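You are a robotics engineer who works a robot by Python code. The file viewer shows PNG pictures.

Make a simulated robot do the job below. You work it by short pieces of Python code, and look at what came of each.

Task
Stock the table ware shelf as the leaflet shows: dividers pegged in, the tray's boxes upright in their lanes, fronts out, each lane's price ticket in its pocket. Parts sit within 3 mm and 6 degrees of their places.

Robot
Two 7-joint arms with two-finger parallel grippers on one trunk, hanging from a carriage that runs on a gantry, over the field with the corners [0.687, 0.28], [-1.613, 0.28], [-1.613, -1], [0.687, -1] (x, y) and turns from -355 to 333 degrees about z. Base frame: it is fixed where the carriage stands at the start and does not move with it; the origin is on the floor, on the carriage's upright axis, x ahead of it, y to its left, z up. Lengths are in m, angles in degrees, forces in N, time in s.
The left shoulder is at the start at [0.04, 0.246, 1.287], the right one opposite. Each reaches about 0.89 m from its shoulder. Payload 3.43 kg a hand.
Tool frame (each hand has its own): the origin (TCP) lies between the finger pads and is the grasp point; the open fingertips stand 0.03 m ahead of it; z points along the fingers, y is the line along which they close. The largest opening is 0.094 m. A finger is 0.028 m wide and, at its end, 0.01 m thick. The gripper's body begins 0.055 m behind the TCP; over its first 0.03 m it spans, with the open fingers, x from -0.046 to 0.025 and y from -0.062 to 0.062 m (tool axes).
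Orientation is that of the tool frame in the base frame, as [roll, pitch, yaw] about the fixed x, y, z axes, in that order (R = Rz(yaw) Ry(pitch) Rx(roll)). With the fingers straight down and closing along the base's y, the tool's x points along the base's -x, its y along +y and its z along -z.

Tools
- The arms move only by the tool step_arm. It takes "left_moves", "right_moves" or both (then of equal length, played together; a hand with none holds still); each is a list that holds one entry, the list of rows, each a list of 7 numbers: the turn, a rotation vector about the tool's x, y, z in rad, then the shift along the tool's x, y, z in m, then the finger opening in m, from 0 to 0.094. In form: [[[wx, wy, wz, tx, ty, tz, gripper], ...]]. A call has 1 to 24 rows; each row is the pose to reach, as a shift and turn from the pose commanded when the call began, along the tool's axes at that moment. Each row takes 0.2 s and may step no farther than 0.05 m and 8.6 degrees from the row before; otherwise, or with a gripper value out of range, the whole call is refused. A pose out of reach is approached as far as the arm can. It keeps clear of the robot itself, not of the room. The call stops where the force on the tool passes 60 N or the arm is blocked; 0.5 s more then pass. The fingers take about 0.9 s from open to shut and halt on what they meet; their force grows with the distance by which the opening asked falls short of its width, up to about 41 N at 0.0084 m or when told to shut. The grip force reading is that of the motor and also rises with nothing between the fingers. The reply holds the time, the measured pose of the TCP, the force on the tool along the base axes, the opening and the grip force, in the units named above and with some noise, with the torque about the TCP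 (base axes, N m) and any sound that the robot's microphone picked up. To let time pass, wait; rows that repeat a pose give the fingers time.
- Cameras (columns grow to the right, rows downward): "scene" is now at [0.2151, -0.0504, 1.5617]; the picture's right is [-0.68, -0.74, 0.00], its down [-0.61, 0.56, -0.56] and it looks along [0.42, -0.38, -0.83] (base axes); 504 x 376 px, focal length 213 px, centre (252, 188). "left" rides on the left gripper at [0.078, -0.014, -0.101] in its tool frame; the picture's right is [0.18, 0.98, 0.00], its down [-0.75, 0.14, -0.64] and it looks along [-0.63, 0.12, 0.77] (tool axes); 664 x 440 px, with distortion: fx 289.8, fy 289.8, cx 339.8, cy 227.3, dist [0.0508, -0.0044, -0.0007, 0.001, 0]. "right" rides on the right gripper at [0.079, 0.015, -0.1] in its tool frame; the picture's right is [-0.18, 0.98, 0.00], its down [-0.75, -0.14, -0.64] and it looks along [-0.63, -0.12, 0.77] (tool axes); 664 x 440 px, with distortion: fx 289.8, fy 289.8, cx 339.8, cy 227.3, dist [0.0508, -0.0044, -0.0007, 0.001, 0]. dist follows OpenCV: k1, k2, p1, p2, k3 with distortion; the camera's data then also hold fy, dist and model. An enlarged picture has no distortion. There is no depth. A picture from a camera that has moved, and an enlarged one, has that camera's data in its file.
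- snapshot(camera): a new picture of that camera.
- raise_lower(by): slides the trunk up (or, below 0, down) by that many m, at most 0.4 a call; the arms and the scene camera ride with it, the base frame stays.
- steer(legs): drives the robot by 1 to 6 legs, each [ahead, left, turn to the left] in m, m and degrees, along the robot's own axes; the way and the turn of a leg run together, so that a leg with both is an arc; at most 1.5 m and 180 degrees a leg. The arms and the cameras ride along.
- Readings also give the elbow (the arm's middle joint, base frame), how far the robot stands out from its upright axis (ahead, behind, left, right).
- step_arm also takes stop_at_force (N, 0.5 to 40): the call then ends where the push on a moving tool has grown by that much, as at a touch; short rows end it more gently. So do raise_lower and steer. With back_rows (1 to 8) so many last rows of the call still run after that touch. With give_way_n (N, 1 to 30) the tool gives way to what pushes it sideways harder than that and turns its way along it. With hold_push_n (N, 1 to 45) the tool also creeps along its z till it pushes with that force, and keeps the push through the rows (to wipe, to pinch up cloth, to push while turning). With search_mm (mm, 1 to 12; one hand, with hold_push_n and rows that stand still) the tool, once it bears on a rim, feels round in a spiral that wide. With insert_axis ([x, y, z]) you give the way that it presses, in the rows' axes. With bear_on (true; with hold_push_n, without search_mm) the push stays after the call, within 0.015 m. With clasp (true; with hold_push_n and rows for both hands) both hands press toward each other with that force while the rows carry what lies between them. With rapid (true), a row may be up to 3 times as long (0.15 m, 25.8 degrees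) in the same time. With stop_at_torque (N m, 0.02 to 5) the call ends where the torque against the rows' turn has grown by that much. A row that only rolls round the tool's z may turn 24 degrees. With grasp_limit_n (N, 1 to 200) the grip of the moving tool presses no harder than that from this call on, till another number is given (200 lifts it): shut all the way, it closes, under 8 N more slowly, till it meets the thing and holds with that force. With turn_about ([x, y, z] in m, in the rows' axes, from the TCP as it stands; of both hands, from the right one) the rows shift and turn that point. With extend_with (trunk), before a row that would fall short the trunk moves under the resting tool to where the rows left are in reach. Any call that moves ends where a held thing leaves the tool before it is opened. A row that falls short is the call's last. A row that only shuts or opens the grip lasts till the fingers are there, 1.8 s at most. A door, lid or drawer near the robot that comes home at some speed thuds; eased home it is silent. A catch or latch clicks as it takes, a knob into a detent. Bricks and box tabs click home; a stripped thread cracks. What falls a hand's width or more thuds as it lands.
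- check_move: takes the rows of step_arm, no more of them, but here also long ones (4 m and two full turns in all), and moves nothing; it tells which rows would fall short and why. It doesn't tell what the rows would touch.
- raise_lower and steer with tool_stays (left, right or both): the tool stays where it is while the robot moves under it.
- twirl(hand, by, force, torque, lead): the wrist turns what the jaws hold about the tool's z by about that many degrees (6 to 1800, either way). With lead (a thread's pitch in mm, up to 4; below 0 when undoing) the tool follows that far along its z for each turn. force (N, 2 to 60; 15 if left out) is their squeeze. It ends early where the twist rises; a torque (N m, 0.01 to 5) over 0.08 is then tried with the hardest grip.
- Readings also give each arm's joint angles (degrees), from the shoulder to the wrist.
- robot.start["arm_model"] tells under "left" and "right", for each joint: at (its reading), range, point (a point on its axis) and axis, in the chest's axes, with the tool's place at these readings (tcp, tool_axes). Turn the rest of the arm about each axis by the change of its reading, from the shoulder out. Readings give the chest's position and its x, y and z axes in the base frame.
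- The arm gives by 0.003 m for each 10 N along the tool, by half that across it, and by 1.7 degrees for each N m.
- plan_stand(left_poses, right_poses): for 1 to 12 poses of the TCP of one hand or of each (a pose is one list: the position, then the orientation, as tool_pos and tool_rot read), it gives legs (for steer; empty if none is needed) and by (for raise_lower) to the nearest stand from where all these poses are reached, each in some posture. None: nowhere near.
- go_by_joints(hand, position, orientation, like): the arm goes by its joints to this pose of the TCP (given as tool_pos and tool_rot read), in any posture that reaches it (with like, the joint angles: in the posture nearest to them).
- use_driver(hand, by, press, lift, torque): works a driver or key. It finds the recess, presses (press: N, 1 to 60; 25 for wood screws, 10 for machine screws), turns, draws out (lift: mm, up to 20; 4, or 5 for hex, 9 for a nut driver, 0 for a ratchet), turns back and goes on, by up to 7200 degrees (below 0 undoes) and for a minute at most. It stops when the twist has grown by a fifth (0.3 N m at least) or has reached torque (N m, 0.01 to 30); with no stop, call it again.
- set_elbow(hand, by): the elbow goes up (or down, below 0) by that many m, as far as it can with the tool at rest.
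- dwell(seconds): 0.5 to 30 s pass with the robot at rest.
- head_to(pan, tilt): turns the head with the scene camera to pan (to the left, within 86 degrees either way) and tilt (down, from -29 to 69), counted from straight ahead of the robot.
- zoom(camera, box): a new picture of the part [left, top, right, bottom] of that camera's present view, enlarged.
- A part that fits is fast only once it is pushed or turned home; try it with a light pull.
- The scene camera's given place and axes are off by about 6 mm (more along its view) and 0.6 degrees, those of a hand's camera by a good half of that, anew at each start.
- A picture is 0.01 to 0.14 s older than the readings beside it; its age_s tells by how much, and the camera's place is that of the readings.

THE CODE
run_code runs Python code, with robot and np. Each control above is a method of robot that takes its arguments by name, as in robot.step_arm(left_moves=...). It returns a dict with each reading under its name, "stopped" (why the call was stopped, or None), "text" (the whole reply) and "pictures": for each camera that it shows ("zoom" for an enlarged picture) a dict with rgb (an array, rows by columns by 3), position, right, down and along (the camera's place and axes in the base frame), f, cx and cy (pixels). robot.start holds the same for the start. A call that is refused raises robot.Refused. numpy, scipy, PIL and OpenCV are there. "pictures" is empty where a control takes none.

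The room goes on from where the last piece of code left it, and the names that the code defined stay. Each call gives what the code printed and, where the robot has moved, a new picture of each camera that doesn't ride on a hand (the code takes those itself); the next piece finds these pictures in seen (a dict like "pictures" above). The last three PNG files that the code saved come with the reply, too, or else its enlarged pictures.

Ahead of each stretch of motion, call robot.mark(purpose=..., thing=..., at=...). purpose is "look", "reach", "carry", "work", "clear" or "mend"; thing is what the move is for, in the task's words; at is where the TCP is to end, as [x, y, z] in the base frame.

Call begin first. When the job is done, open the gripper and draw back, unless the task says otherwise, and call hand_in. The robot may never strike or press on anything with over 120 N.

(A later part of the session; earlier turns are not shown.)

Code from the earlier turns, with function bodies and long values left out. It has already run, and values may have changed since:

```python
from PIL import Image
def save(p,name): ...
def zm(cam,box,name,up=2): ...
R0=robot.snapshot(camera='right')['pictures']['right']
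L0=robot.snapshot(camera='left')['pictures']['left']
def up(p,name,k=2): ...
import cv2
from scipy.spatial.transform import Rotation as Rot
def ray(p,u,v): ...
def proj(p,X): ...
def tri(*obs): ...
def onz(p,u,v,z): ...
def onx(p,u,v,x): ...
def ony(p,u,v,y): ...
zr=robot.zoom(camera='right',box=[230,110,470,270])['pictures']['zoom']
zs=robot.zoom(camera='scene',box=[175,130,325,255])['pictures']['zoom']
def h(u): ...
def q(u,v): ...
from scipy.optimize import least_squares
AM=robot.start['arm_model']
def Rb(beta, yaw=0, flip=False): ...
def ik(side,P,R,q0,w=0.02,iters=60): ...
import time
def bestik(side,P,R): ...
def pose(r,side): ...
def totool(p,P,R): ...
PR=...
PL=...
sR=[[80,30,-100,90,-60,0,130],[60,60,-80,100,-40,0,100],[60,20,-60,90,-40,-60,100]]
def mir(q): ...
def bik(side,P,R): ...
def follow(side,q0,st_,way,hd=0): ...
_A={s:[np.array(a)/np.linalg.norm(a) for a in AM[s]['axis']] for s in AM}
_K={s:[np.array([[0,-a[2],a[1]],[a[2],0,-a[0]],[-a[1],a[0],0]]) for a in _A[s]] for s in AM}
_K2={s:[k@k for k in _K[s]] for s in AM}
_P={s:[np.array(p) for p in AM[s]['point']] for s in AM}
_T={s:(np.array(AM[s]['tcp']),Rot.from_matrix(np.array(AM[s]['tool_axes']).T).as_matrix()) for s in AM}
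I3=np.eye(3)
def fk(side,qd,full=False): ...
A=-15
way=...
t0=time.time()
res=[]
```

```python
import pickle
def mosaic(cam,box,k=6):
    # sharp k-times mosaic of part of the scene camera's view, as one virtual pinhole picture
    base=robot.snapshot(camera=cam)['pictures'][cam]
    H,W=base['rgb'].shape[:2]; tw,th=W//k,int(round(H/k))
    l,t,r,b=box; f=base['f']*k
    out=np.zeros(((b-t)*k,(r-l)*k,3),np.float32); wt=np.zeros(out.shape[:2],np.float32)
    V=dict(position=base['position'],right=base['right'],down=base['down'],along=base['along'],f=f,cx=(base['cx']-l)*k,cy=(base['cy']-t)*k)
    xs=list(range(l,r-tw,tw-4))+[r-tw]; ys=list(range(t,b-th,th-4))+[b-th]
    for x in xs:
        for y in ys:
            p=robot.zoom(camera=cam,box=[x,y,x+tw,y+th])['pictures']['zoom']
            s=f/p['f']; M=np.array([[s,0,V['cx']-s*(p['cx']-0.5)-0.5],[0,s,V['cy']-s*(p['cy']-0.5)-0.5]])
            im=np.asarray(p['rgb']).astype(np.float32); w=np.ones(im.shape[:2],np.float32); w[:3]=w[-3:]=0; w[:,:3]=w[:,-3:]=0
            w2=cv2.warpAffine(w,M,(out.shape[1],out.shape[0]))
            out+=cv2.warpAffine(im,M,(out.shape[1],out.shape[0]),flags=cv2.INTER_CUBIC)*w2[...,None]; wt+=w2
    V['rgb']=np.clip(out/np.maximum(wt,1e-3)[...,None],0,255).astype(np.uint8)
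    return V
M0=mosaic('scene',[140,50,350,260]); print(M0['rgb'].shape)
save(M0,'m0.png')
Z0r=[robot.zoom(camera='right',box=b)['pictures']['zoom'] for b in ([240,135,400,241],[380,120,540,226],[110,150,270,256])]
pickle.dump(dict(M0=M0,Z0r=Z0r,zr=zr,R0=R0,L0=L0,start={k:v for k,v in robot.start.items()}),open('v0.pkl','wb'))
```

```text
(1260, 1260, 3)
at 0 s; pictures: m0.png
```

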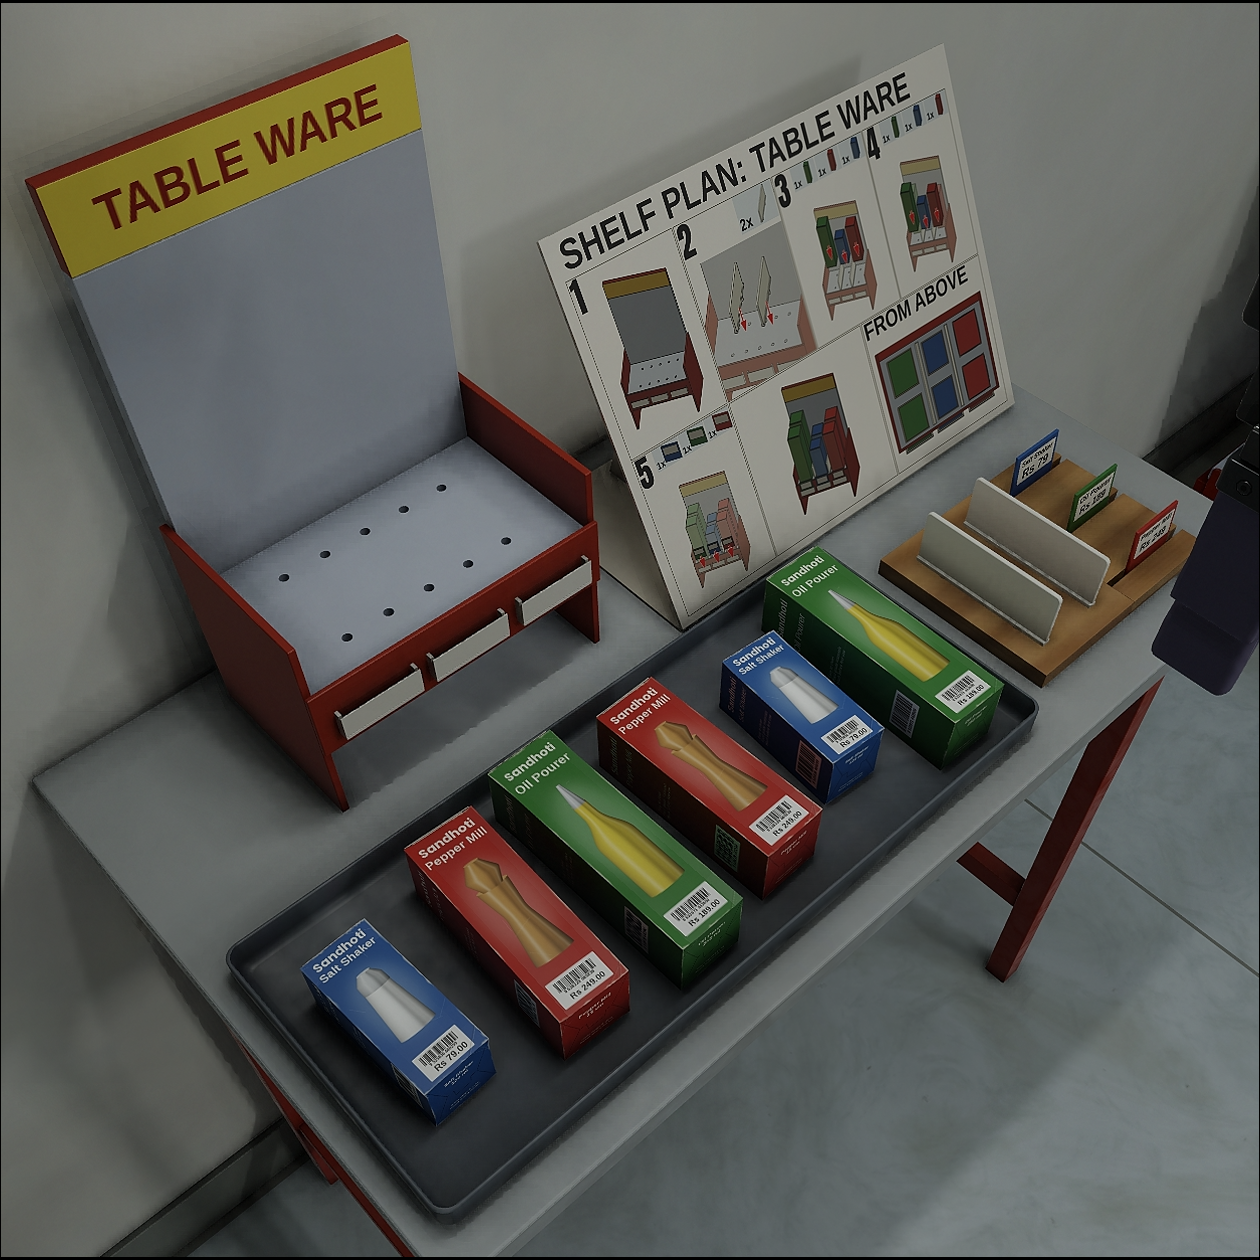

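```python
robot.mark(purpose='reach',thing='first divider',at=[0.514,-0.603,1.345])
r=robot.steer(legs=[[0.12,-0.241,10]]); print(r['stopped'])
r=robot.raise_lower(by=0.08); print(r['text'])
```

```text
None
time: 3.7
left_tool_pos: [0.6061, 0.2357, 1.3598]
left_tool_rot: [-179.9, 0.1, -169.9]
left_force: [-0.5, 0.7, -0.4]
left_ft_torque: [0.01, 0.01, -0.01]
left_finger_gap: 0.0941
left_grasp_force: 0.1
left_joint angles: [135.8, -10.0, 123.6, 73.9, 83.5, 49.2, -142.8]
left_elbow: [0.3857, 0.0306, 1.597]
right_tool_pos: [0.5123, -0.6006, 1.3447]
right_tool_rot: [180.0, 0.0, -170.1]
right_force: [-0.3, 0.5, 0.4]
right_ft_torque: [0.02, -0.02, 0.01]
right_finger_gap: 0.0942
right_grasp_force: 0.0
right_joint angles: [15.0, 130.6, 5.2, 123.7, -83.6, 44.6, 122.7]
right_elbow: [0.2394, -0.7179, 1.5901]
trunk travel left (down, up): [-0.52, 0.261]
robot x, y, heading: [0.1367, -0.2268, 10.4]
stands out: [0.595, 0.094, 0.473, 0.586]
chest position: [0.1395, -0.2259, 1.3666]
chest axes: [[0.9847, 0.1745, -0.0001], [-0.1745, 0.9847, 0.0001], [0.0001, 0.0, 1.0]]
head pan, tilt: [-42.5, 55.7]
at 4 s; pictures: scene
```

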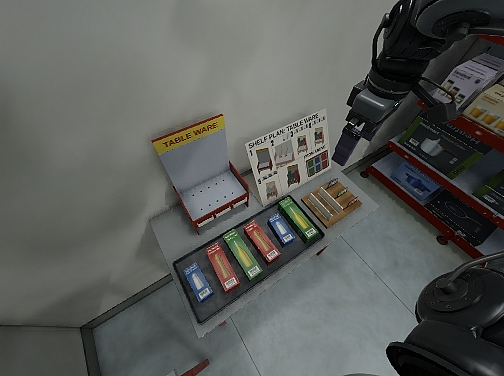

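```python
M1=mosaic('scene',[145,100,385,340]); save(M1,'m1.png')
R1=robot.snapshot(camera='right')['pictures']['right']; up(R1,'r.png')
rd1=r
```

```text
at 4 s; pictures: m1.png, r.png
```

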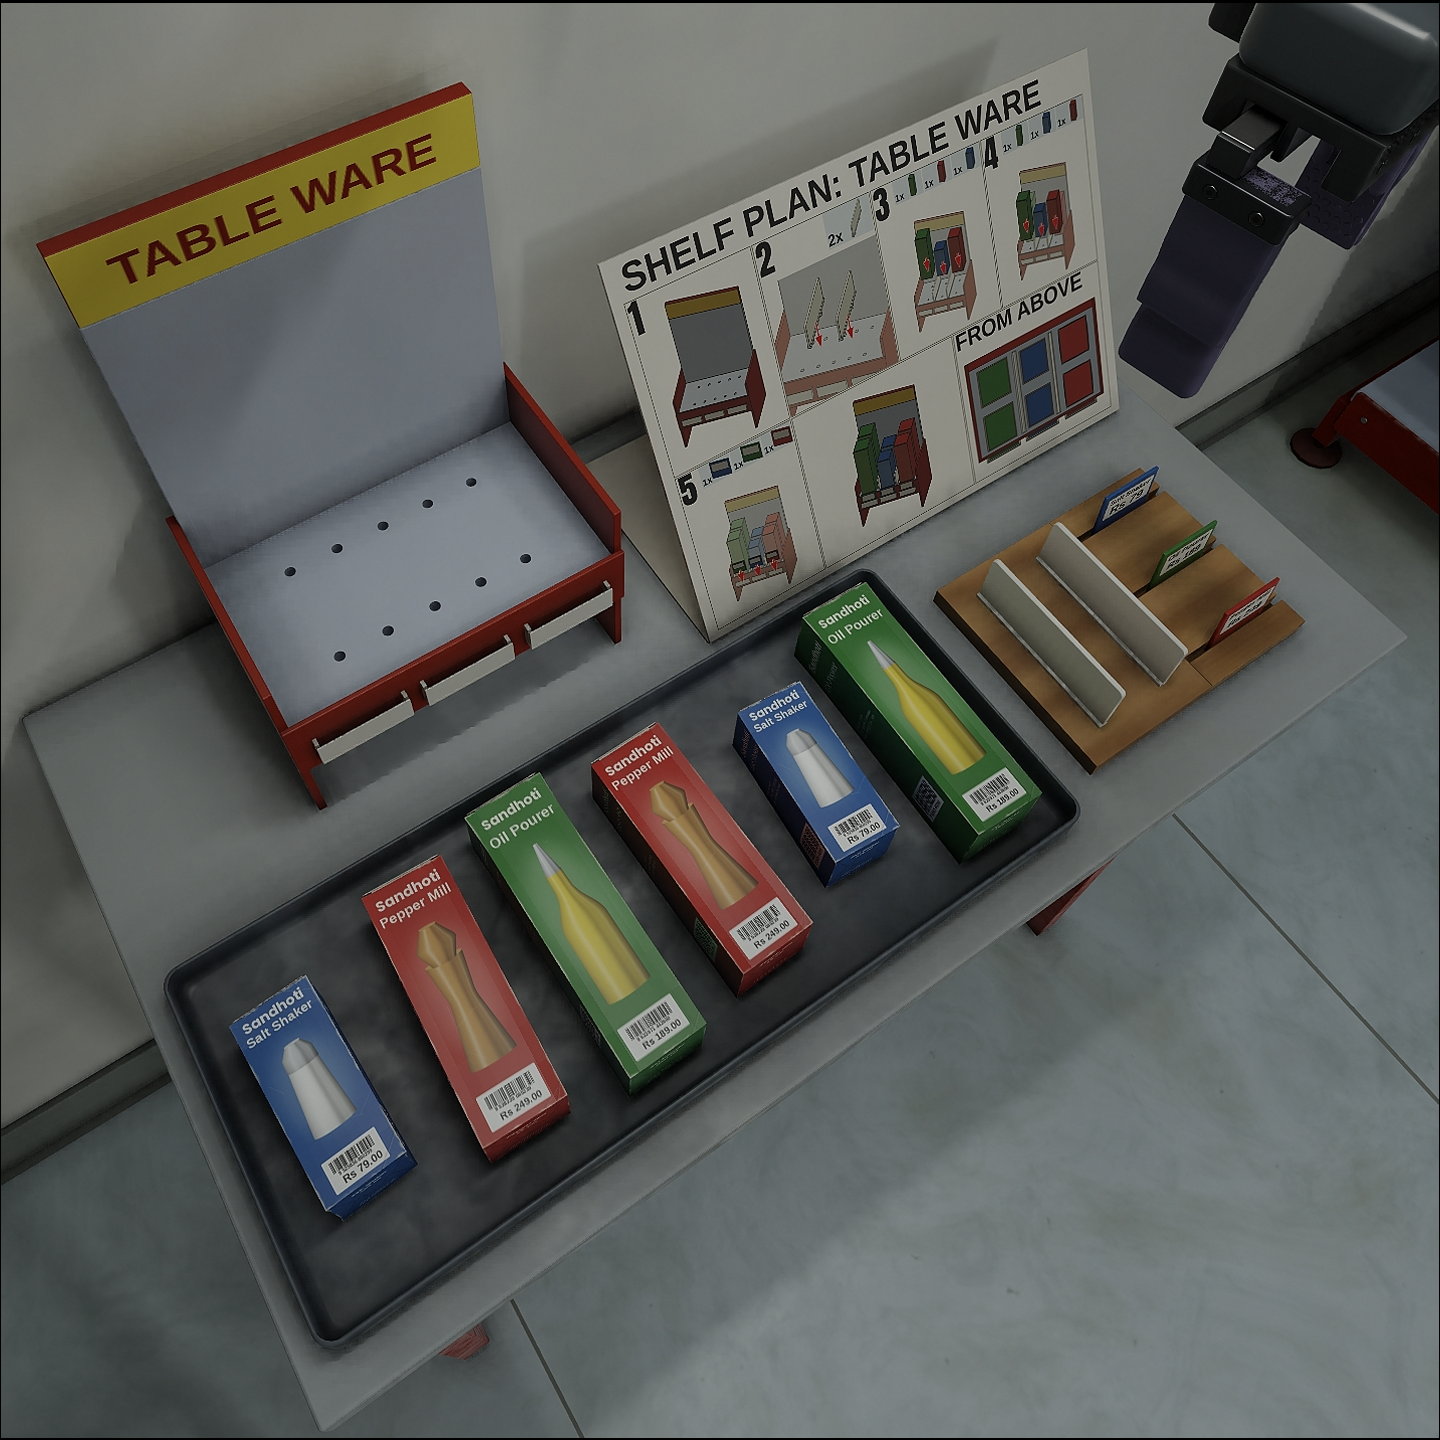

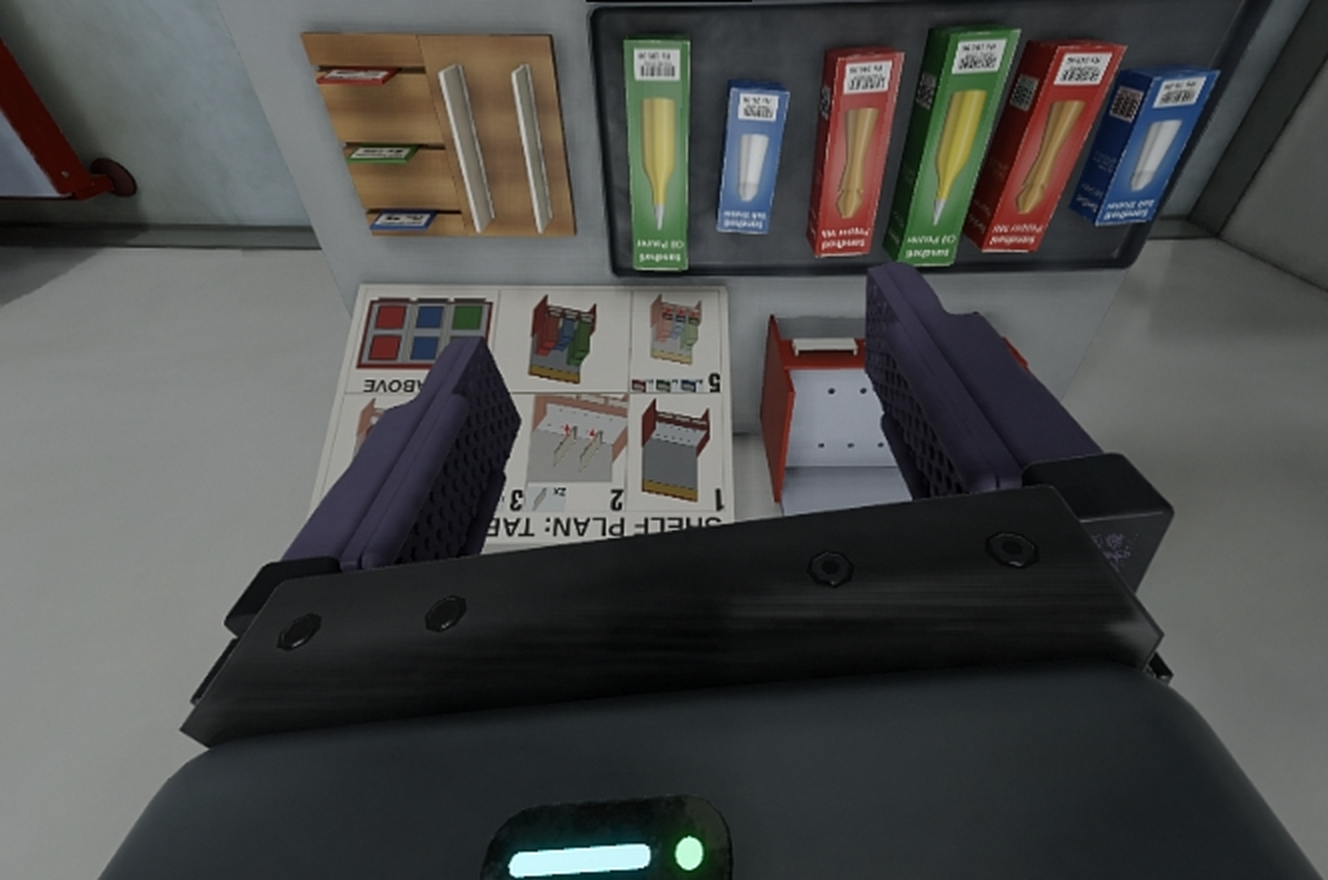

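```python
MR1=mosaic('right',[130,5,620,260],k=4); save(MR1,'mr1.png'); print(MR1['rgb'].shape)
src=np.float32([(598,262),(1087,48),(1119,409),(709,642)])-0.5
W,H=1650,1170
Hm=cv2.getPerspectiveTransform(src,np.float32([(0,0),(W,0),(W,H),(0,H)]))
lf=cv2.warpPerspective(M1['rgb'],Hm,(W,H),flags=cv2.INTER_CUBIC)
Image.fromarray(np.clip(lf*1.5,0,255).astype(np.uint8)).save('leaf.png')
```

```text
(1020, 1960, 3)
at 4 s; pictures: mr1.png, leaf.png
```

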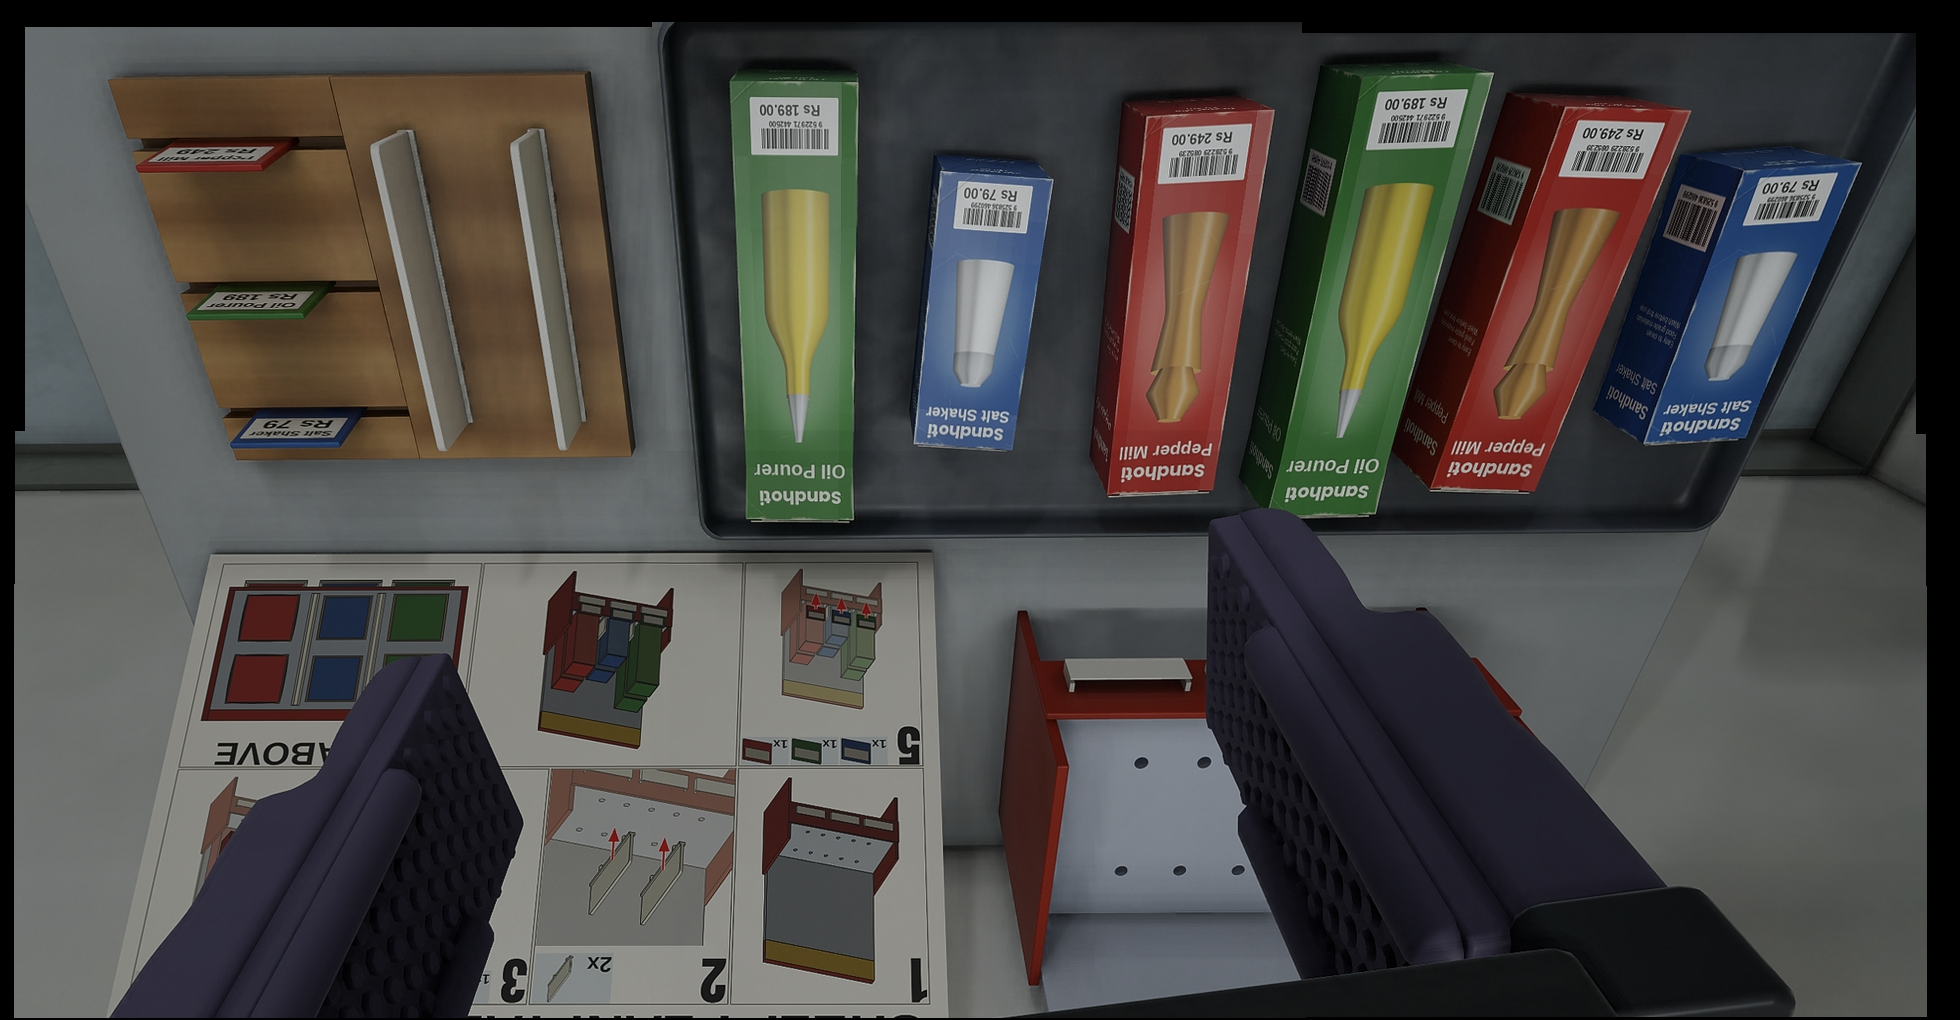

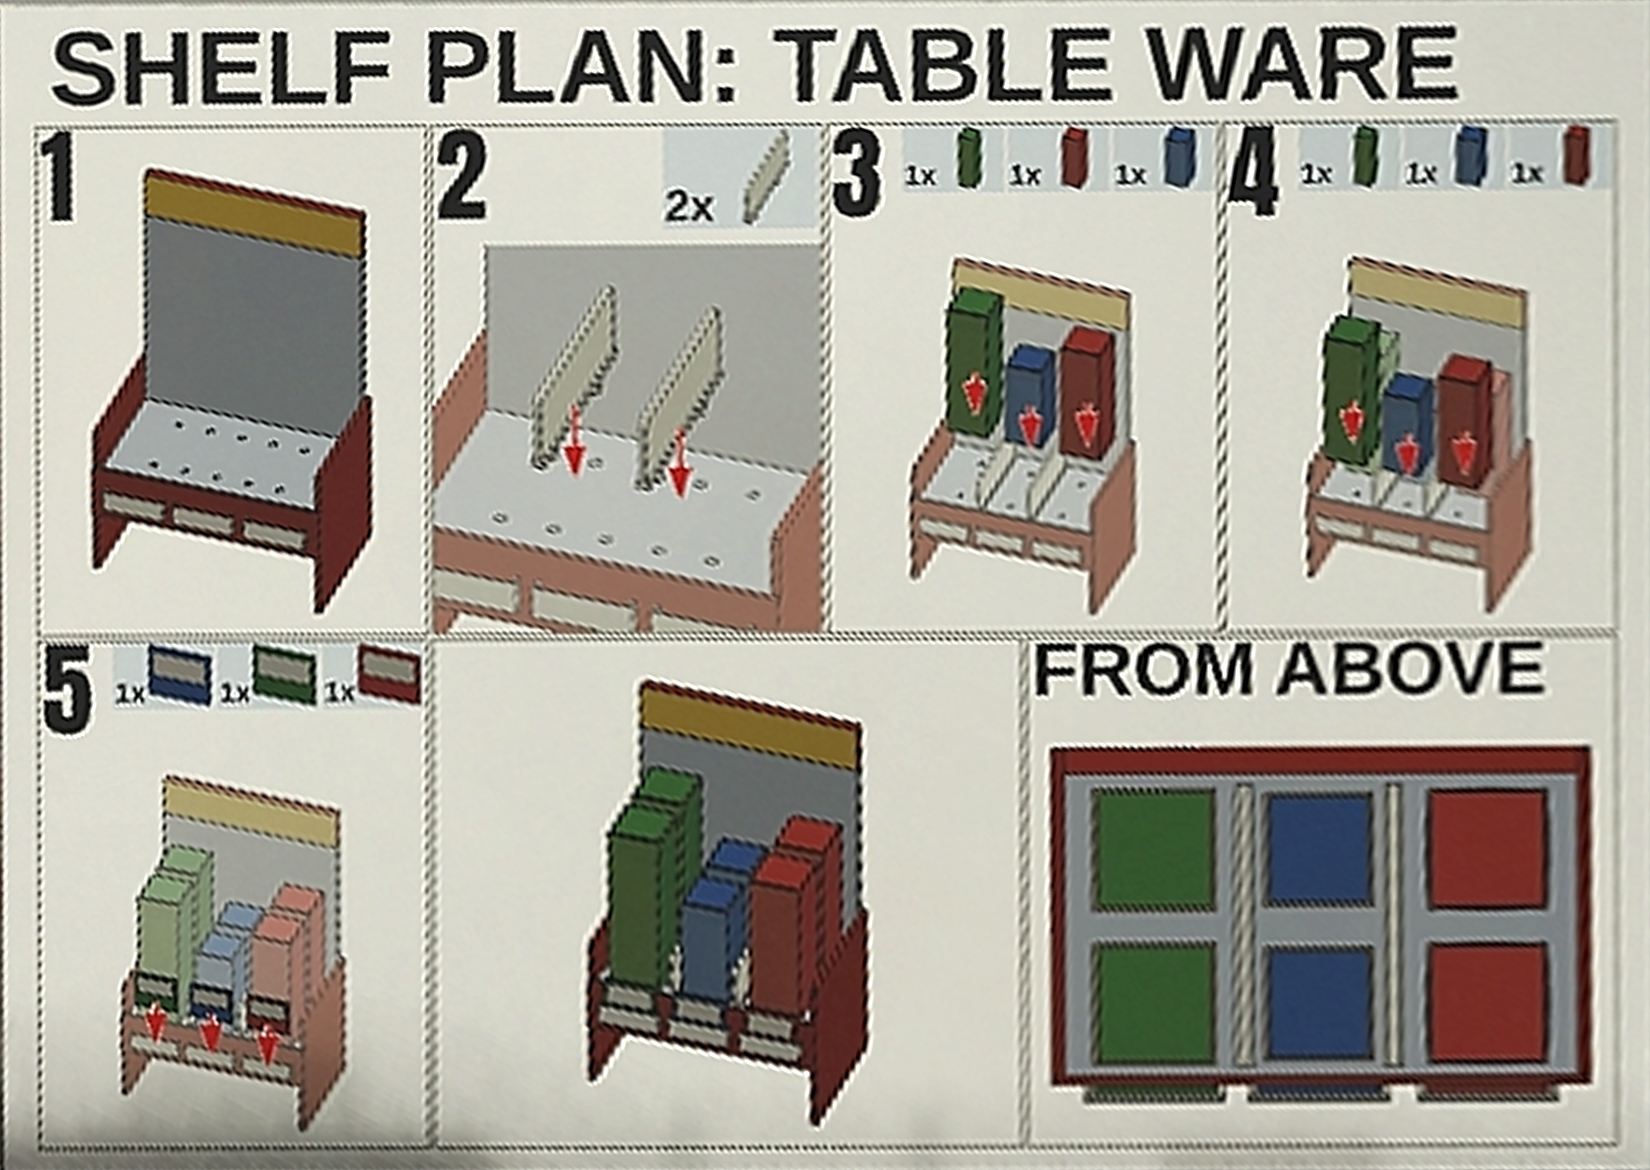

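```python
sn=robot.snapshot(camera='right'); print(sn.keys(), sn['text'][:200], sn['pictures']['right']['position'],R1['position'])
views={'M0':(M0,'scene'),'M1':(M1,'scene'),'zr':(zr,'right'),'Z0a':(Z0r[0],'right'),'Z0b':(Z0r[1],'right'),'MR1':(MR1,'right')}
corr={'scene':np.zeros(6),'right':np.zeros(6),'left':np.zeros(6)}
def fix(p,cam,c=None):
    c=corr[cam] if c is None else c
    Rm=np.stack([p['right'],p['down'],p['along']],1)
    u,s,vt=np.linalg.svd(Rm); Rm=u@vt
    Rn=Rm@Rot.from_rotvec(c[3:]).as_matrix()
    q=dict(p); q['position']=np.array(p['position'])+Rm@c[:3]; q['right'],q['down'],q['along']=Rn.T
    return q
def V(n): return fix(*views[n])
def ortho(p,O,ex,ey,res,size):
    w,h=size; gx,gy=np.meshgrid(np.arange(w),np.arange(h))
    X=np.array(O)+res*(gx[...,None]*np.array(ex)+gy[...,None]*np.array(ey))
    uv=proj(p,X.reshape(-1,3)).reshape(h,w,2).astype(np.float32)-0.5
    return cv2.remap(np.asarray(p['rgb']),uv[...,0],uv[...,1],cv2.INTER_CUBIC)
def gray(im): return cv2.GaussianBlur(cv2.cvtColor(im,cv2.COLOR_RGB2GRAY).astype(np.float32),(0,0),1.0)
def match_plane(tag,ref,others,O,ex,ey,res,size,maskfn=None,n=120,hw=16,sr=34,thr=0.85):
    O,ex,ey=map(np.array,(O,ex,ey))
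    g={v:gray(ortho(V(v),O,ex,ey,res,size)) for v in [ref]+others}
    mask=np.zeros(g[ref].shape,np.uint8); m=hw+sr+2; mask[m:-m,m:-m]=255
    if maskfn is not None: mask&=maskfn
    pts=cv2.goodFeaturesToTrack(g[ref],n,0.03,14,mask=mask,blockSize=9)
    out={}
    for i,(x,y) in enumerate(pts[:,0].astype(int)):
        T=g[ref][y-hw:y+hw+1,x-hw:x+hw+1]
        o={ref:proj(V(ref),O+res*(x*ex+y*ey))[0]}
        for v in others:
            S=g[v][y-hw-sr:y+hw+sr+1,x-hw-sr:x+hw+sr+1]
            c=cv2.matchTemplate(S,T,cv2.TM_CCOEFF_NORMED); j,k=np.unravel_index(np.argmax(c),c.shape)
            if c[j,k]<thr or min(j,k)<1 or max(j,k)>2*sr-1: continue
            dx=0.5*(c[j,k-1]-c[j,k+1])/(c[j,k-1]-2*c[j,k]+c[j,k+1]); dy=0.5*(c[j-1,k]-c[j+1,k])/(c[j-1,k]-2*c[j,k]+c[j+1,k])
            o[v]=proj(V(v),O+res*((x+k-sr+dx)*ex+(y+j-sr+dy)*ey))[0]
        if len(o)>=2: out[f'{tag}{i}']=o
    return out
obs={}
O=np.array([0.76,-0.08,0.826]);ex=np.array([0,-1.,0]);ey=np.array([-1.,0,0])
im=ortho(V('MR1'),O,ex,ey,0.0005,(1300,620))
hsv=cv2.cvtColor(im,cv2.COLOR_RGB2HSV)
mk=((hsv[...,1]>70)|(hsv[...,2]>120)).astype(np.uint8)*255
mk=cv2.erode(cv2.morphologyEx(mk,cv2.MORPH_CLOSE,np.ones((15,15),np.uint8)),np.ones((29,29),np.uint8))
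ob=match_plane('bx','MR1',['M0','M1','Z0a','Z0b'],O,ex,ey,0.0005,(1300,620),mk,n=150,hw=14)
obs.update(ob); print(len(ob),[sum(v in o for o in ob.values()) for v in views])
LC=[tri((V('M0'),*a),(V('M1'),*b)) for a,b in [((538,240),(598,262)),((944,44),(1087,48)),((1014,405),(1119,409)),((682,628),(709,642))]]
print(LC)
Image.fromarray(np.vstack([im,ortho(V('M1'),O,ex,ey,0.0005,(1300,620))])).save('a.png')
```

```text
dict_keys(['stopped', 'text', 'taken', 'pictures']) taken [ 0.4309 -0.6     1.4445] [ 0.4309 -0.6     1.4445]
127 [6, 126, 0, 48, 17, 127]
[(array([ 0.8698, -0.5296,  1.0777]), [0.0012, 0.0012]), (array([ 0.8672, -0.9409,  1.077 ]), [0.0011, 0.0011]), (array([ 0.7239, -0.9426,  0.8154]), [0.0015, 0.0015]), (array([ 0.7197, -0.5247,  0.8243]), [0.0014, 0.0014])]
at 4 s; pictures: a.png
```

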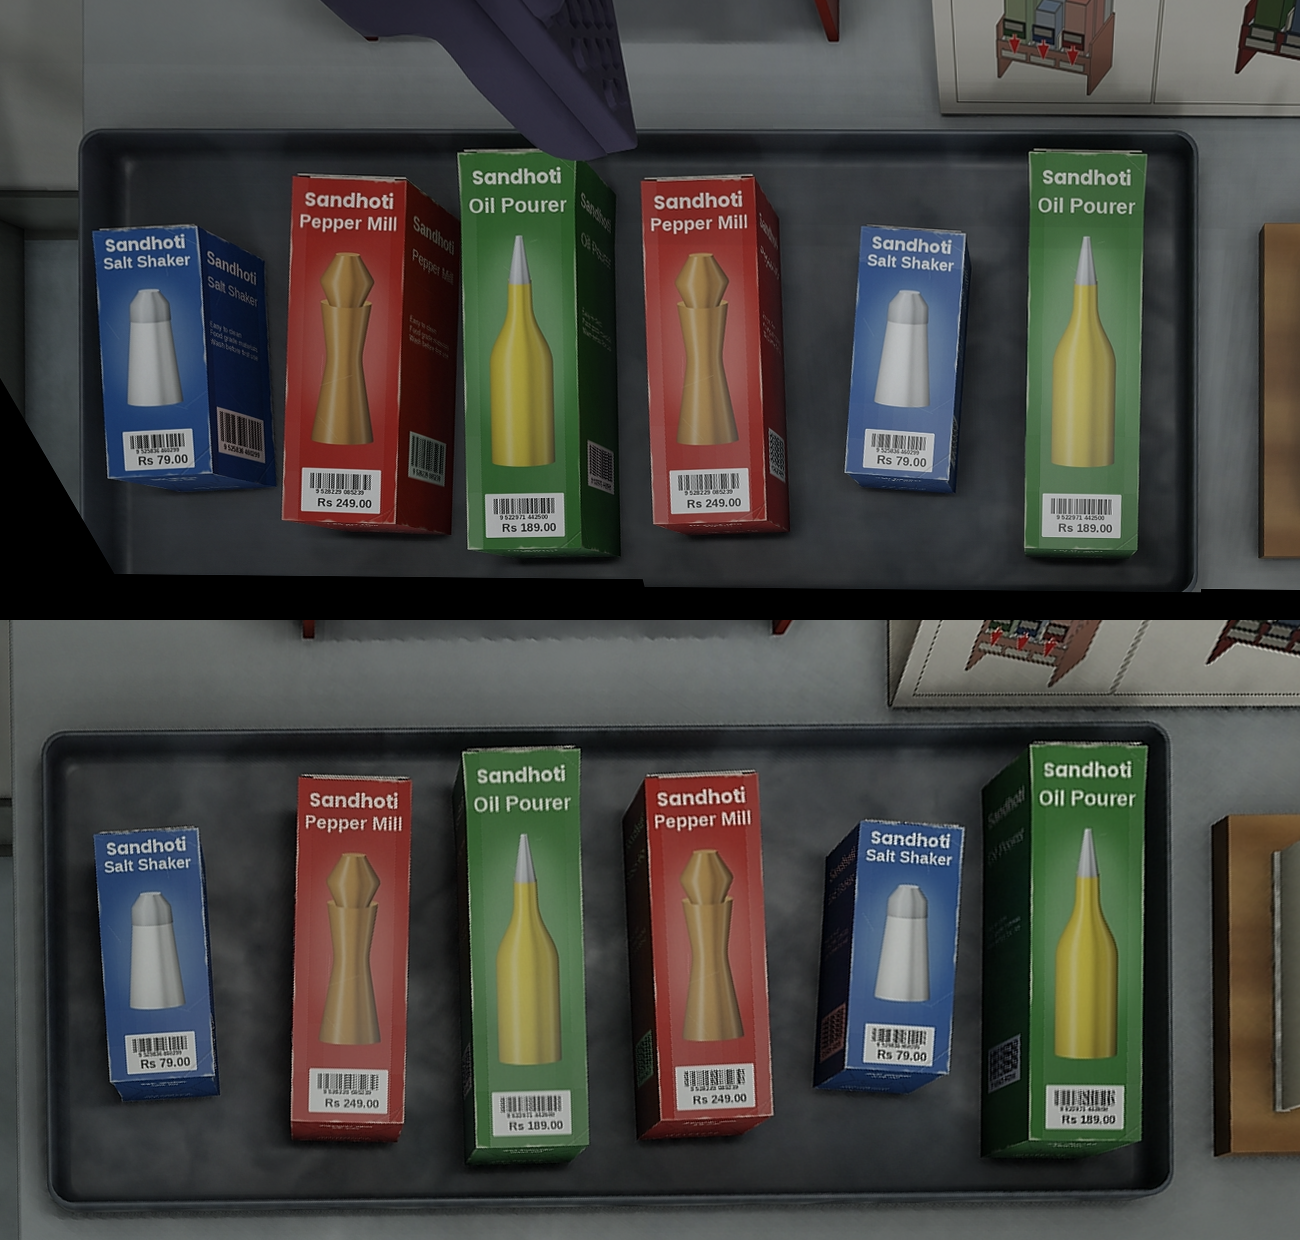

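```python
from scipy.sparse import lil_matrix
station={'M0':'s0','M1':'s1','zr':'r0','Z0a':'r0','Z0b':'r0','MR1':'r1'}
dstat={}
def V(n):
    p,cam=views[n]; return fix(p,cam,corr[cam]+dstat.get(station[n],np.zeros(6)))
PT={}
def ba(verbose=True,extra=None):
    names=[k for k,o in obs.items() if len({station[v] for v in o})>=2]
    cams=['scene','right','left']; sts=sorted(set(station.values()))
    byv={v:[(i,obs[k][v]) for i,k in enumerate(names) if v in obs[k]] for v in views}
    byv={v:(np.array([a for a,b in l]),np.array([b for a,b in l],float)) for v,l in byv.items() if l}
    def solve(x):
        c={cam:x[6*i:6*i+6] for i,cam in enumerate(cams)}; d={s:x[18+6*i:24+6*i] for i,s in enumerate(sts)}
        A=np.zeros((len(names),3,3));b=np.zeros((len(names),3));ps={}
        for v,(idx,uv) in byv.items():
            p=fix(views[v][0],views[v][1],c[views[v][1]]+d[station[v]]); ps[v]=p
            D=p['along']+((uv[:,0]-p['cx'])/p['f'])[:,None]*p['right']+((uv[:,1]-p['cy'])/p['f'])[:,None]*p['down']
            D/=np.linalg.norm(D,axis=1)[:,None]
            w=(p['f']/1000)**2/np.sum((X0[idx]-p['position'])**2,1)
            M=(np.eye(3)-D[:,:,None]*D[:,None,:])*w[:,None,None]
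            A[idx]+=M;b[idx]+=M@p['position']
        X=np.linalg.solve(A,b[...,None])[...,0]
        return X,ps,c,d
    X0=np.array([tri(*[(V(v),*uv) for v,uv in obs[k].items()])[0] for k in names])
    def res(x):
        X,ps,c,d=solve(x); r=[]
        for v,(idx,uv) in byv.items():
            e=(proj(ps[v],X[idx])-uv).ravel()/0.8; r.append(e/np.sqrt(1+(e/1.5)**2)**0.5)
        r.append(c['scene']/np.r_[.005,.005,.008,[.008]*3])
        for k in('right','left'): r.append(c[k]/np.r_[.003,.003,.004,[.005]*3])
        for s in sts: r.append(d[s]/np.r_[[.0004]*3,[.0006]*3])
        if extra: r.append(np.array(extra(dict(zip(names,X)),ps)))
        return np.concatenate(r)
    x0=np.r_[np.concatenate([corr[c] for c in cams]),np.concatenate([dstat.get(s,np.zeros(6)) for s in sts])]
    s=least_squares(res,x0,x_scale=1e-3,diff_step=None,max_nfev=30)
    X,ps,c,d=solve(s.x); corr.update(c); dstat.update(d); PT.update(dict(zip(names,X)))
    bad=[]
    for v,(idx,uv) in byv.items():
        e=np.linalg.norm(proj(ps[v],X[idx])-uv,axis=1)
        if verbose: print(v,len(idx),'med',np.median(e).round(2),'max',e.max().round(1),(d[station[v]]*1000).round(1))
        bad+=[(names[i],v,round(float(ee),1)) for i,ee in zip(idx,e) if ee>3]
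    cov=np.linalg.inv(s.jac.T@s.jac); sd=np.sqrt(np.diag(cov))
    if verbose:
        for i,k in enumerate(cams[:2]): print(k,(corr[k]*1000).round(1),'+-',(sd[6*i:6*i+6]*1000).round(1))
    return bad
man={
'hB1':{'M0':(284,577),'M1':(290,571)},'hB2':{'M0':(325,554),'M1':(337,548)},'hB3':{'M0':(365,531),'M1':(383,526),'MR1':(1238,870)},'hB4':{'M0':(404,509),'M1':(427,504),'MR1':(1179,870)},'hB5':{'M0':(441,488),'M1':(471,482),'MR1':(1121,871)},
'hF1':{'M0':(347,637),'M1':(340,656)},'hF2':{'M0':(388,612),'M1':(388,631)},'hF3':{'M0':(429,587),'M1':(435,606)},'hF4':{'M0':(468,563),'M1':(481,582),'MR1':(1204,762)},'hF5':{'M0':(506,541),'M1':(526,559),'MR1':(1141,763)}}
def blob(p,uv,r=9):
    g=cv2.cvtColor(np.asarray(p['rgb']),cv2.COLOR_RGB2GRAY).astype(float); u,v=int(uv[0]),int(uv[1])
    W=g[v-r:v+r+1,u-r:u+r+1]; bg=np.median(np.r_[W[0],W[-1],W[:,0],W[:,-1]]); w=np.clip((bg-W)/(0.35*bg)-0.3,0,1)
    yy,xx=np.mgrid[v-r:v+r+1,u-r:u+r+1]; return np.array([(w*xx).sum()/w.sum()+.5,(w*yy).sum()/w.sum()+.5])
for k,o in man.items(): obs[k]={v:blob(views[v][0],uv,9 if v!='MR1' else 10) for v,uv in o.items()}
obs['lfBL']={'M0':(682,628),'M1':(709,642),'MR1':(932,551)}
obs['lfBR']={'M0':(1014,405),'M1':(1119,409),'MR1':(212,554)}
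print(ba())
for it in range(2):
    obs={k:o for k,o in obs.items() if not k.startswith(('bx','lf_'))}
    obs.update(match_plane('bx','MR1',['M0','M1','Z0a','Z0b'],O,ex,ey,0.0005,(1300,620),mk,n=150,hw=14,sr=16))
    a=PT['lfBL'];b=PT['lfBR'];c=tri((V('M0'),538,240),(V('M1'),598,262))[0]
    e1=(b-a)/np.linalg.norm(b-a); e2=a-c; e2-=e1*(e2@e1); Lh=np.linalg.norm(e2); e2/=Lh
    LO=a-e2*Lh
    obs.update(match_plane('lf_','M1',['M0','MR1'],LO,e1,e2,0.0006,(720,510),None,n=120,hw=14,sr=14))
    bad=ba()
    for k,v,e in bad:
        if k.startswith(('bx','lf_')): obs.pop(k,None)
print(ba())
for k in man: print(k,PT[k])
print(PT['lfBL'],PT['lfBR'])
```

```text
M0 18 med 0.78 max 30.8 [-0.2 -0.3  0.3  0.3 -0.1  0.3]
M1 138 med 0.1 max 21.1 [ 0.2  0.3 -0.3 -0.4  0.2 -0.2]
Z0a 48 med 0.11 max 22.6 [-0.1 -0.6 -0.3  0.8  0.2 -0.4]
Z0b 17 med 0.24 max 17.2 [-0.1 -0.6 -0.3  0.8  0.2 -0.4]
MR1 134 med 0.12 max 21.1 [ 0.1  0.5  0.3 -0.8 -0.2  0.4]
scene [  3.6  -8.6   8.  -13.1  15.1   4.9] +- [2.8 2.9 3.5 2.8 3.8 2.7]
right [ 2.4 -1.4  0.1 -1.5 -0.9  0.2] +- [2.7 2.6 3.5 3.3 3.4 2.7]
[('bx45', 'M0', 4.8), ('bx122', 'M0', 26.5), ('bx126', 'M0', 30.8), ('bx144', 'M0', 8.2), ('bx148', 'M0', 27.2), ('bx11', 'M1', 15.7), ('bx13', 'M1', 12.8), ('bx35', 'M1', 14.8), ('bx45', 'M1', 4.5), ('bx47', 'M1', 21.1), ('bx55', 'M1', 3.3), ('bx97', 'M1', 7.6), ('bx109', 'M1', 8.6), ('bx122', 'M1', 15.8), ('bx126', 'M1', 7.1), ('bx144', 'M1', 4.8), ('bx148', 'M1', 13.3), ('bx11', 'Z0a', 16.3), ('bx47', 'Z0a', 22.6), ('bx55', 'Z0a', 8.9), ('bx97', 'Z0a', 19.9), ('bx109', 'Z0a', 7.8), ('bx126', 'Z0a', 10.2), ('bx13', 'Z0b', 17.2), ('bx35', 'Z0b', 16.3), ('bx45', 'Z0b', 4.6), ('bx55', 'Z0b', 4.2), ('bx97', 'Z0b', 12.7), ('bx11', 'MR1', 6.0), ('bx13', 'MR1', 8.5), ('bx35', 'MR1', 15.9), ('bx45', 'MR1',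 4.0), ('bx47', 'MR1', 8.6), ('bx55', 'MR1', 3.6), ('bx97', 'MR1', 6.3), ('bx109', 'MR1', 6.2), ('bx113', 'MR1', 4.1), ('bx122', 'MR1', 21.1), ('bx126', 'MR1', 10.2), ('bx144', 'MR1', 5.3), ('bx148', 'MR1', 18.4)]
M0 132 med 0.04 max 1.5 [-0.3  0.1  0.1 -0.2 -0.6 -0.2]
M1 144 med 0.03 max 4.7 [ 0.3 -0.1 -0.   0.2  0.6  0.2]
Z0a 3 med 1.61 max 8.4 [-0.4 -0.2 -0.1  0.2 -0.5 -0.1]
Z0b 2 med 2.2 max 2.8 [-0.4 -0.2 -0.1  0.2 -0.5 -0.1]
MR1 81 med 0.1 max 12.0 [ 0.5  0.2  0.2 -0.3  0.5  0.2]
scene [ 6.5 -1.3  7.9 -1.4 11.5 11.2] +- [2.8 2.9 3.6 2.6 3.9 2.9]
right [ 1.   2.   1.3 -1.9 -1.4  4.4] +- [2.7 2.7 3.5 3.3 3.7 2.9]
M0 133 med 0.04 max 1.5 [ 0.   0.1  0.  -0.2 -0.1 -0.2]
M1 143 med 0.03 max 4.5 [ 0.1 -0.1  0.   0.2  0.2  0.2]
Z0a 2 med 3.18 max 5.9 [-0.1 -0.1  0.   0.2 -0.2  0. ]
MR1 79 med 0.11 max 6.8 [ 0.1  0.1 -0.  -0.1  0.2  0. ]
scene [ 8.6 -0.1  6.4 -3.  10.1  7.3] +- [2.8 2.9 3.6 2.6 3.9 2.8]
right [ 2.1  1.9  1.1  1.  -0.3  1.7] +- [2.7 2.7 3.5 3.3 3.8 2.8]
M0 133 med 0.04 max 1.5 [ 0.   0.1  0.  -0.2 -0.1 -0.2]
M1 142 med 0.04 max 2.5 [ 0.  -0.1 -0.   0.2  0.1  0.2]
Z0a 1 med 0.08 max 0.1 [-0.  -0.   0.   0.  -0.1 -0. ]
MR1 77 med 0.1 max 2.5 [ 0.1  0.1  0.  -0.   0.1  0. ]
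scene [ 8.4 -0.   6.4 -2.9 10.5  6.5] +- [2.8 2.9 3.6 2.6 3.9 2.8]
right [ 2.   1.7  0.7  0.4 -0.2  0.8] +- [2.7 2.7 3.5 3.3 3.8 2.8]
[]
hB1 [ 0.8594 -0.3017  0.9215]
hB2 [ 0.8596 -0.3357  0.921 ]
hB3 [ 0.8595 -0.3698  0.9209]
hB4 [ 0.8595 -0.4038  0.9207]
hB5 [ 0.8595 -0.4378  0.9205]
hF1 [ 0.7843 -0.3018  0.9209]
hF2 [ 0.7843 -0.3358  0.9209]
hF3 [ 0.7843 -0.3698  0.9208]
hF4 [ 0.7845 -0.4038  0.9205]
hF5 [ 0.7844 -0.4378  0.9205]
[ 0.7147 -0.5463  0.8051] [ 0.7125 -0.9659  0.8016]
at 4 s; pictures: none, as the robot has not moved
```

```python
drift=np.zeros(3); old={'s0','r0'}
def wt(p,dr):
    Rz=Rot.from_rotvec([0,0,dr[2]]).as_matrix(); q=dict(p)
    q['position']=Rz@p['position']+[dr[0],dr[1],0]
    for k in('right','down','along'): q[k]=Rz@p[k]
    return q
def V(n):
    p,cam=views[n]; p=fix(p,cam,corr[cam]+dstat.get(station[n],np.zeros(6)))
    return wt(p,drift) if station[n] in old else p
def ba(verbose=True,extra=None):
    names=[k for k,o in obs.items() if len({station[v] for v in o})>=2]
    cams=['scene','right','left']; sts=sorted(set(station.values()))
    byv={v:[(i,obs[k][v]) for i,k in enumerate(names) if v in obs[k]] for v in views}
    byv={v:(np.array([a for a,b in l]),np.array([b for a,b in l],float)) for v,l in byv.items() if l}
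    def solve(x):
        c={cam:x[6*i:6*i+6] for i,cam in enumerate(cams)}; d={s:x[18+6*i:24+6*i] for i,s in enumerate(sts)}
        A=np.zeros((len(names),3,3));b=np.zeros((len(names),3));ps={}
        for v,(idx,uv) in byv.items():
            p=fix(views[v][0],views[v][1],c[views[v][1]]+d[station[v]])
            if station[v] in old: p=wt(p,x[-3:])
            ps[v]=p
            D=p['along']+((uv[:,0]-p['cx'])/p['f'])[:,None]*p['right']+((uv[:,1]-p['cy'])/p['f'])[:,None]*p['down']
            D/=np.linalg.norm(D,axis=1)[:,None]
            w=(p['f']/1000)**2/np.sum((X0[idx]-p['position'])**2,1)
            M=(np.eye(3)-D[:,:,None]*D[:,None,:])*w[:,None,None]
            A[idx]+=M;b[idx]+=M@p['position']
        X=np.linalg.solve(A,b[...,None])[...,0]
        return X,ps,c,d
    X0=np.array([tri(*[(V(v),*uv) for v,uv in obs[k].items()])[0] for k in names])
    def res(x):
        X,ps,c,d=solve(x); r=[]
        for v,(idx,uv) in byv.items():
            e=(proj(ps[v],X[idx])-uv).ravel()/0.6; r.append(e/(1+(e/1.5)**2)**0.35)
        r.append(c['scene']/np.r_[.005,.005,.008,[.008]*3])
        for k in('right','left'): r.append(c[k]/np.r_[.003,.003,.004,[.005]*3])
        for s in sts: r.append(d[s]/np.r_[[.0004]*3,[.0008]*3])
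        r.append(x[-3:]/0.03)
        if extra: r.append(np.array(extra(dict(zip(names,X)),ps)))
        return np.concatenate(r)
    x0=np.r_[np.concatenate([corr[c] for c in cams]),np.concatenate([dstat.get(s,np.zeros(6)) for s in sts]),drift]
    s=least_squares(res,x0,x_scale=1e-3,max_nfev=40)
    X,ps,c,d=solve(s.x); corr.update(c); dstat.update(d); PT.update(dict(zip(names,X))); drift[:]=s.x[-3:]
    bad=[]
    for v,(idx,uv) in byv.items():
        e=np.linalg.norm(proj(ps[v],X[idx])-uv,axis=1)
        if verbose: print(v,len(idx),'med',np.median(e).round(2),'max',e.max().round(1),(d[station[v]]*1000).round(1))
        bad+=[(names[i],v,round(float(ee),1)) for i,ee in zip(idx,e) if ee>2]
    cov=np.linalg.inv(s.jac.T@s.jac); sd=np.sqrt(np.diag(cov))
    if verbose:
        for i,k in enumerate(cams[:2]): print(k,(corr[k]*1000).round(1),'+-',(sd[6*i:6*i+6]*1000).round(1))
        print('drift',drift*1000)
    return bad
for k in corr: corr[k]=np.zeros(6)
dstat.clear(); drift[:]=[-0.019,0.013,0]
obs={k:o for k,o in obs.items() if not k.startswith(('bx',))}
def clean(pref=('bx','lf_','au')):
    for k,v,e in ba(False):
        if k.startswith(pref): obs.pop(k,None)
for sr in (40,14):
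    obs={k:o for k,o in obs.items() if not k.startswith(('bx',))}
    obs.update(match_plane('bx','MR1',['M0','M1','Z0a','Z0b'],O,ex,ey,0.0005,(1300,620),mk,n=150,hw=14,sr=sr))
    clean(); clean()
print(ba())
for k in man: print(k,PT[k])
print(PT['lfBL'],PT['lfBR'])
B=np.array([PT[k] for k in obs if k.startswith('bx') and k in PT])
for y0 in (-.155,-.252,-.342,-.432,-.533,-.623):
    m=abs(B[:,1]-y0)<0.035; print(y0,m.sum(),np.median(B[m,2]).round(4),B[m,2].std().round(4))
```

```text
M0 133 med 0.04 max 1.4 [ 0.   0.1  0.1 -0.4 -0.1  0.1]
M1 139 med 0.03 max 1.3 [ 0.  -0.  -0.1  0.3  0.2 -0. ]
MR1 73 med 0.09 max 1.9 [ 0.   0.   0.   0.1  0.1 -0. ]
scene [ 5.5  1.8  1.1 -5.2  9.   4.9] +- [3.8 3.  5.  3.4 4.1 4.3]
right [ 1.4  1.4  0.9  2.7  2.4 -0.3] +- [2.8 2.7 3.6 3.6 4.1 4.1]
drift [-5.2968  1.8554  1.2556]
[]
hB1 [ 0.8648 -0.2955  0.9114]
hB2 [ 0.865  -0.3302  0.9109]
hB3 [ 0.8648 -0.3648  0.9109]
hB4 [ 0.8649 -0.3994  0.9107]
hB5 [ 0.865  -0.4339  0.9105]
hF1 [ 0.7884 -0.2959  0.9109]
hF2 [ 0.7884 -0.3305  0.911 ]
hF3 [ 0.7885 -0.3651  0.9108]
hF4 [ 0.7885 -0.3996  0.9107]
hF5 [ 0.7885 -0.4341  0.9106]
[ 0.7177 -0.5445  0.7932] [ 0.7166 -0.9712  0.7892]
numpy/_core/fromnumeric.py:3860: RuntimeWarning: Mean of empty slice.
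  return _methods._mean(a, axis=axis, dtype=dtype,
numpy/_core/_methods.py:144: RuntimeWarning: invalid value encountered in scalar divide
  ret = ret.dtype.type(ret / rcount)
numpy/_core/_methods.py:222: RuntimeWarning: Degrees of freedom <= 0 for slice
  ret = _var(a, axis=axis, dtype=dtype, out=out, ddof=ddof,
numpy/_core/_methods.py:180: RuntimeWarning: invalid value encountered in divide
  arrmean = um.true_divide(arrmean, div, out=arrmean,
numpy/_core/_methods.py:214: RuntimeWarning: invalid value encountered in scalar divide
  ret = ret.dtype.type(ret / rcount)
-0.155 0 nan nan
-0.252 1 0.8154 0.0
-0.342 1 0.8259 0.0
-0.432 1 0.8104 0.0
-0.533 1 0.8236 0.0
-0.623 1 0.8191 0.0
at 4 s; pictures: none, as the robot has not moved
```

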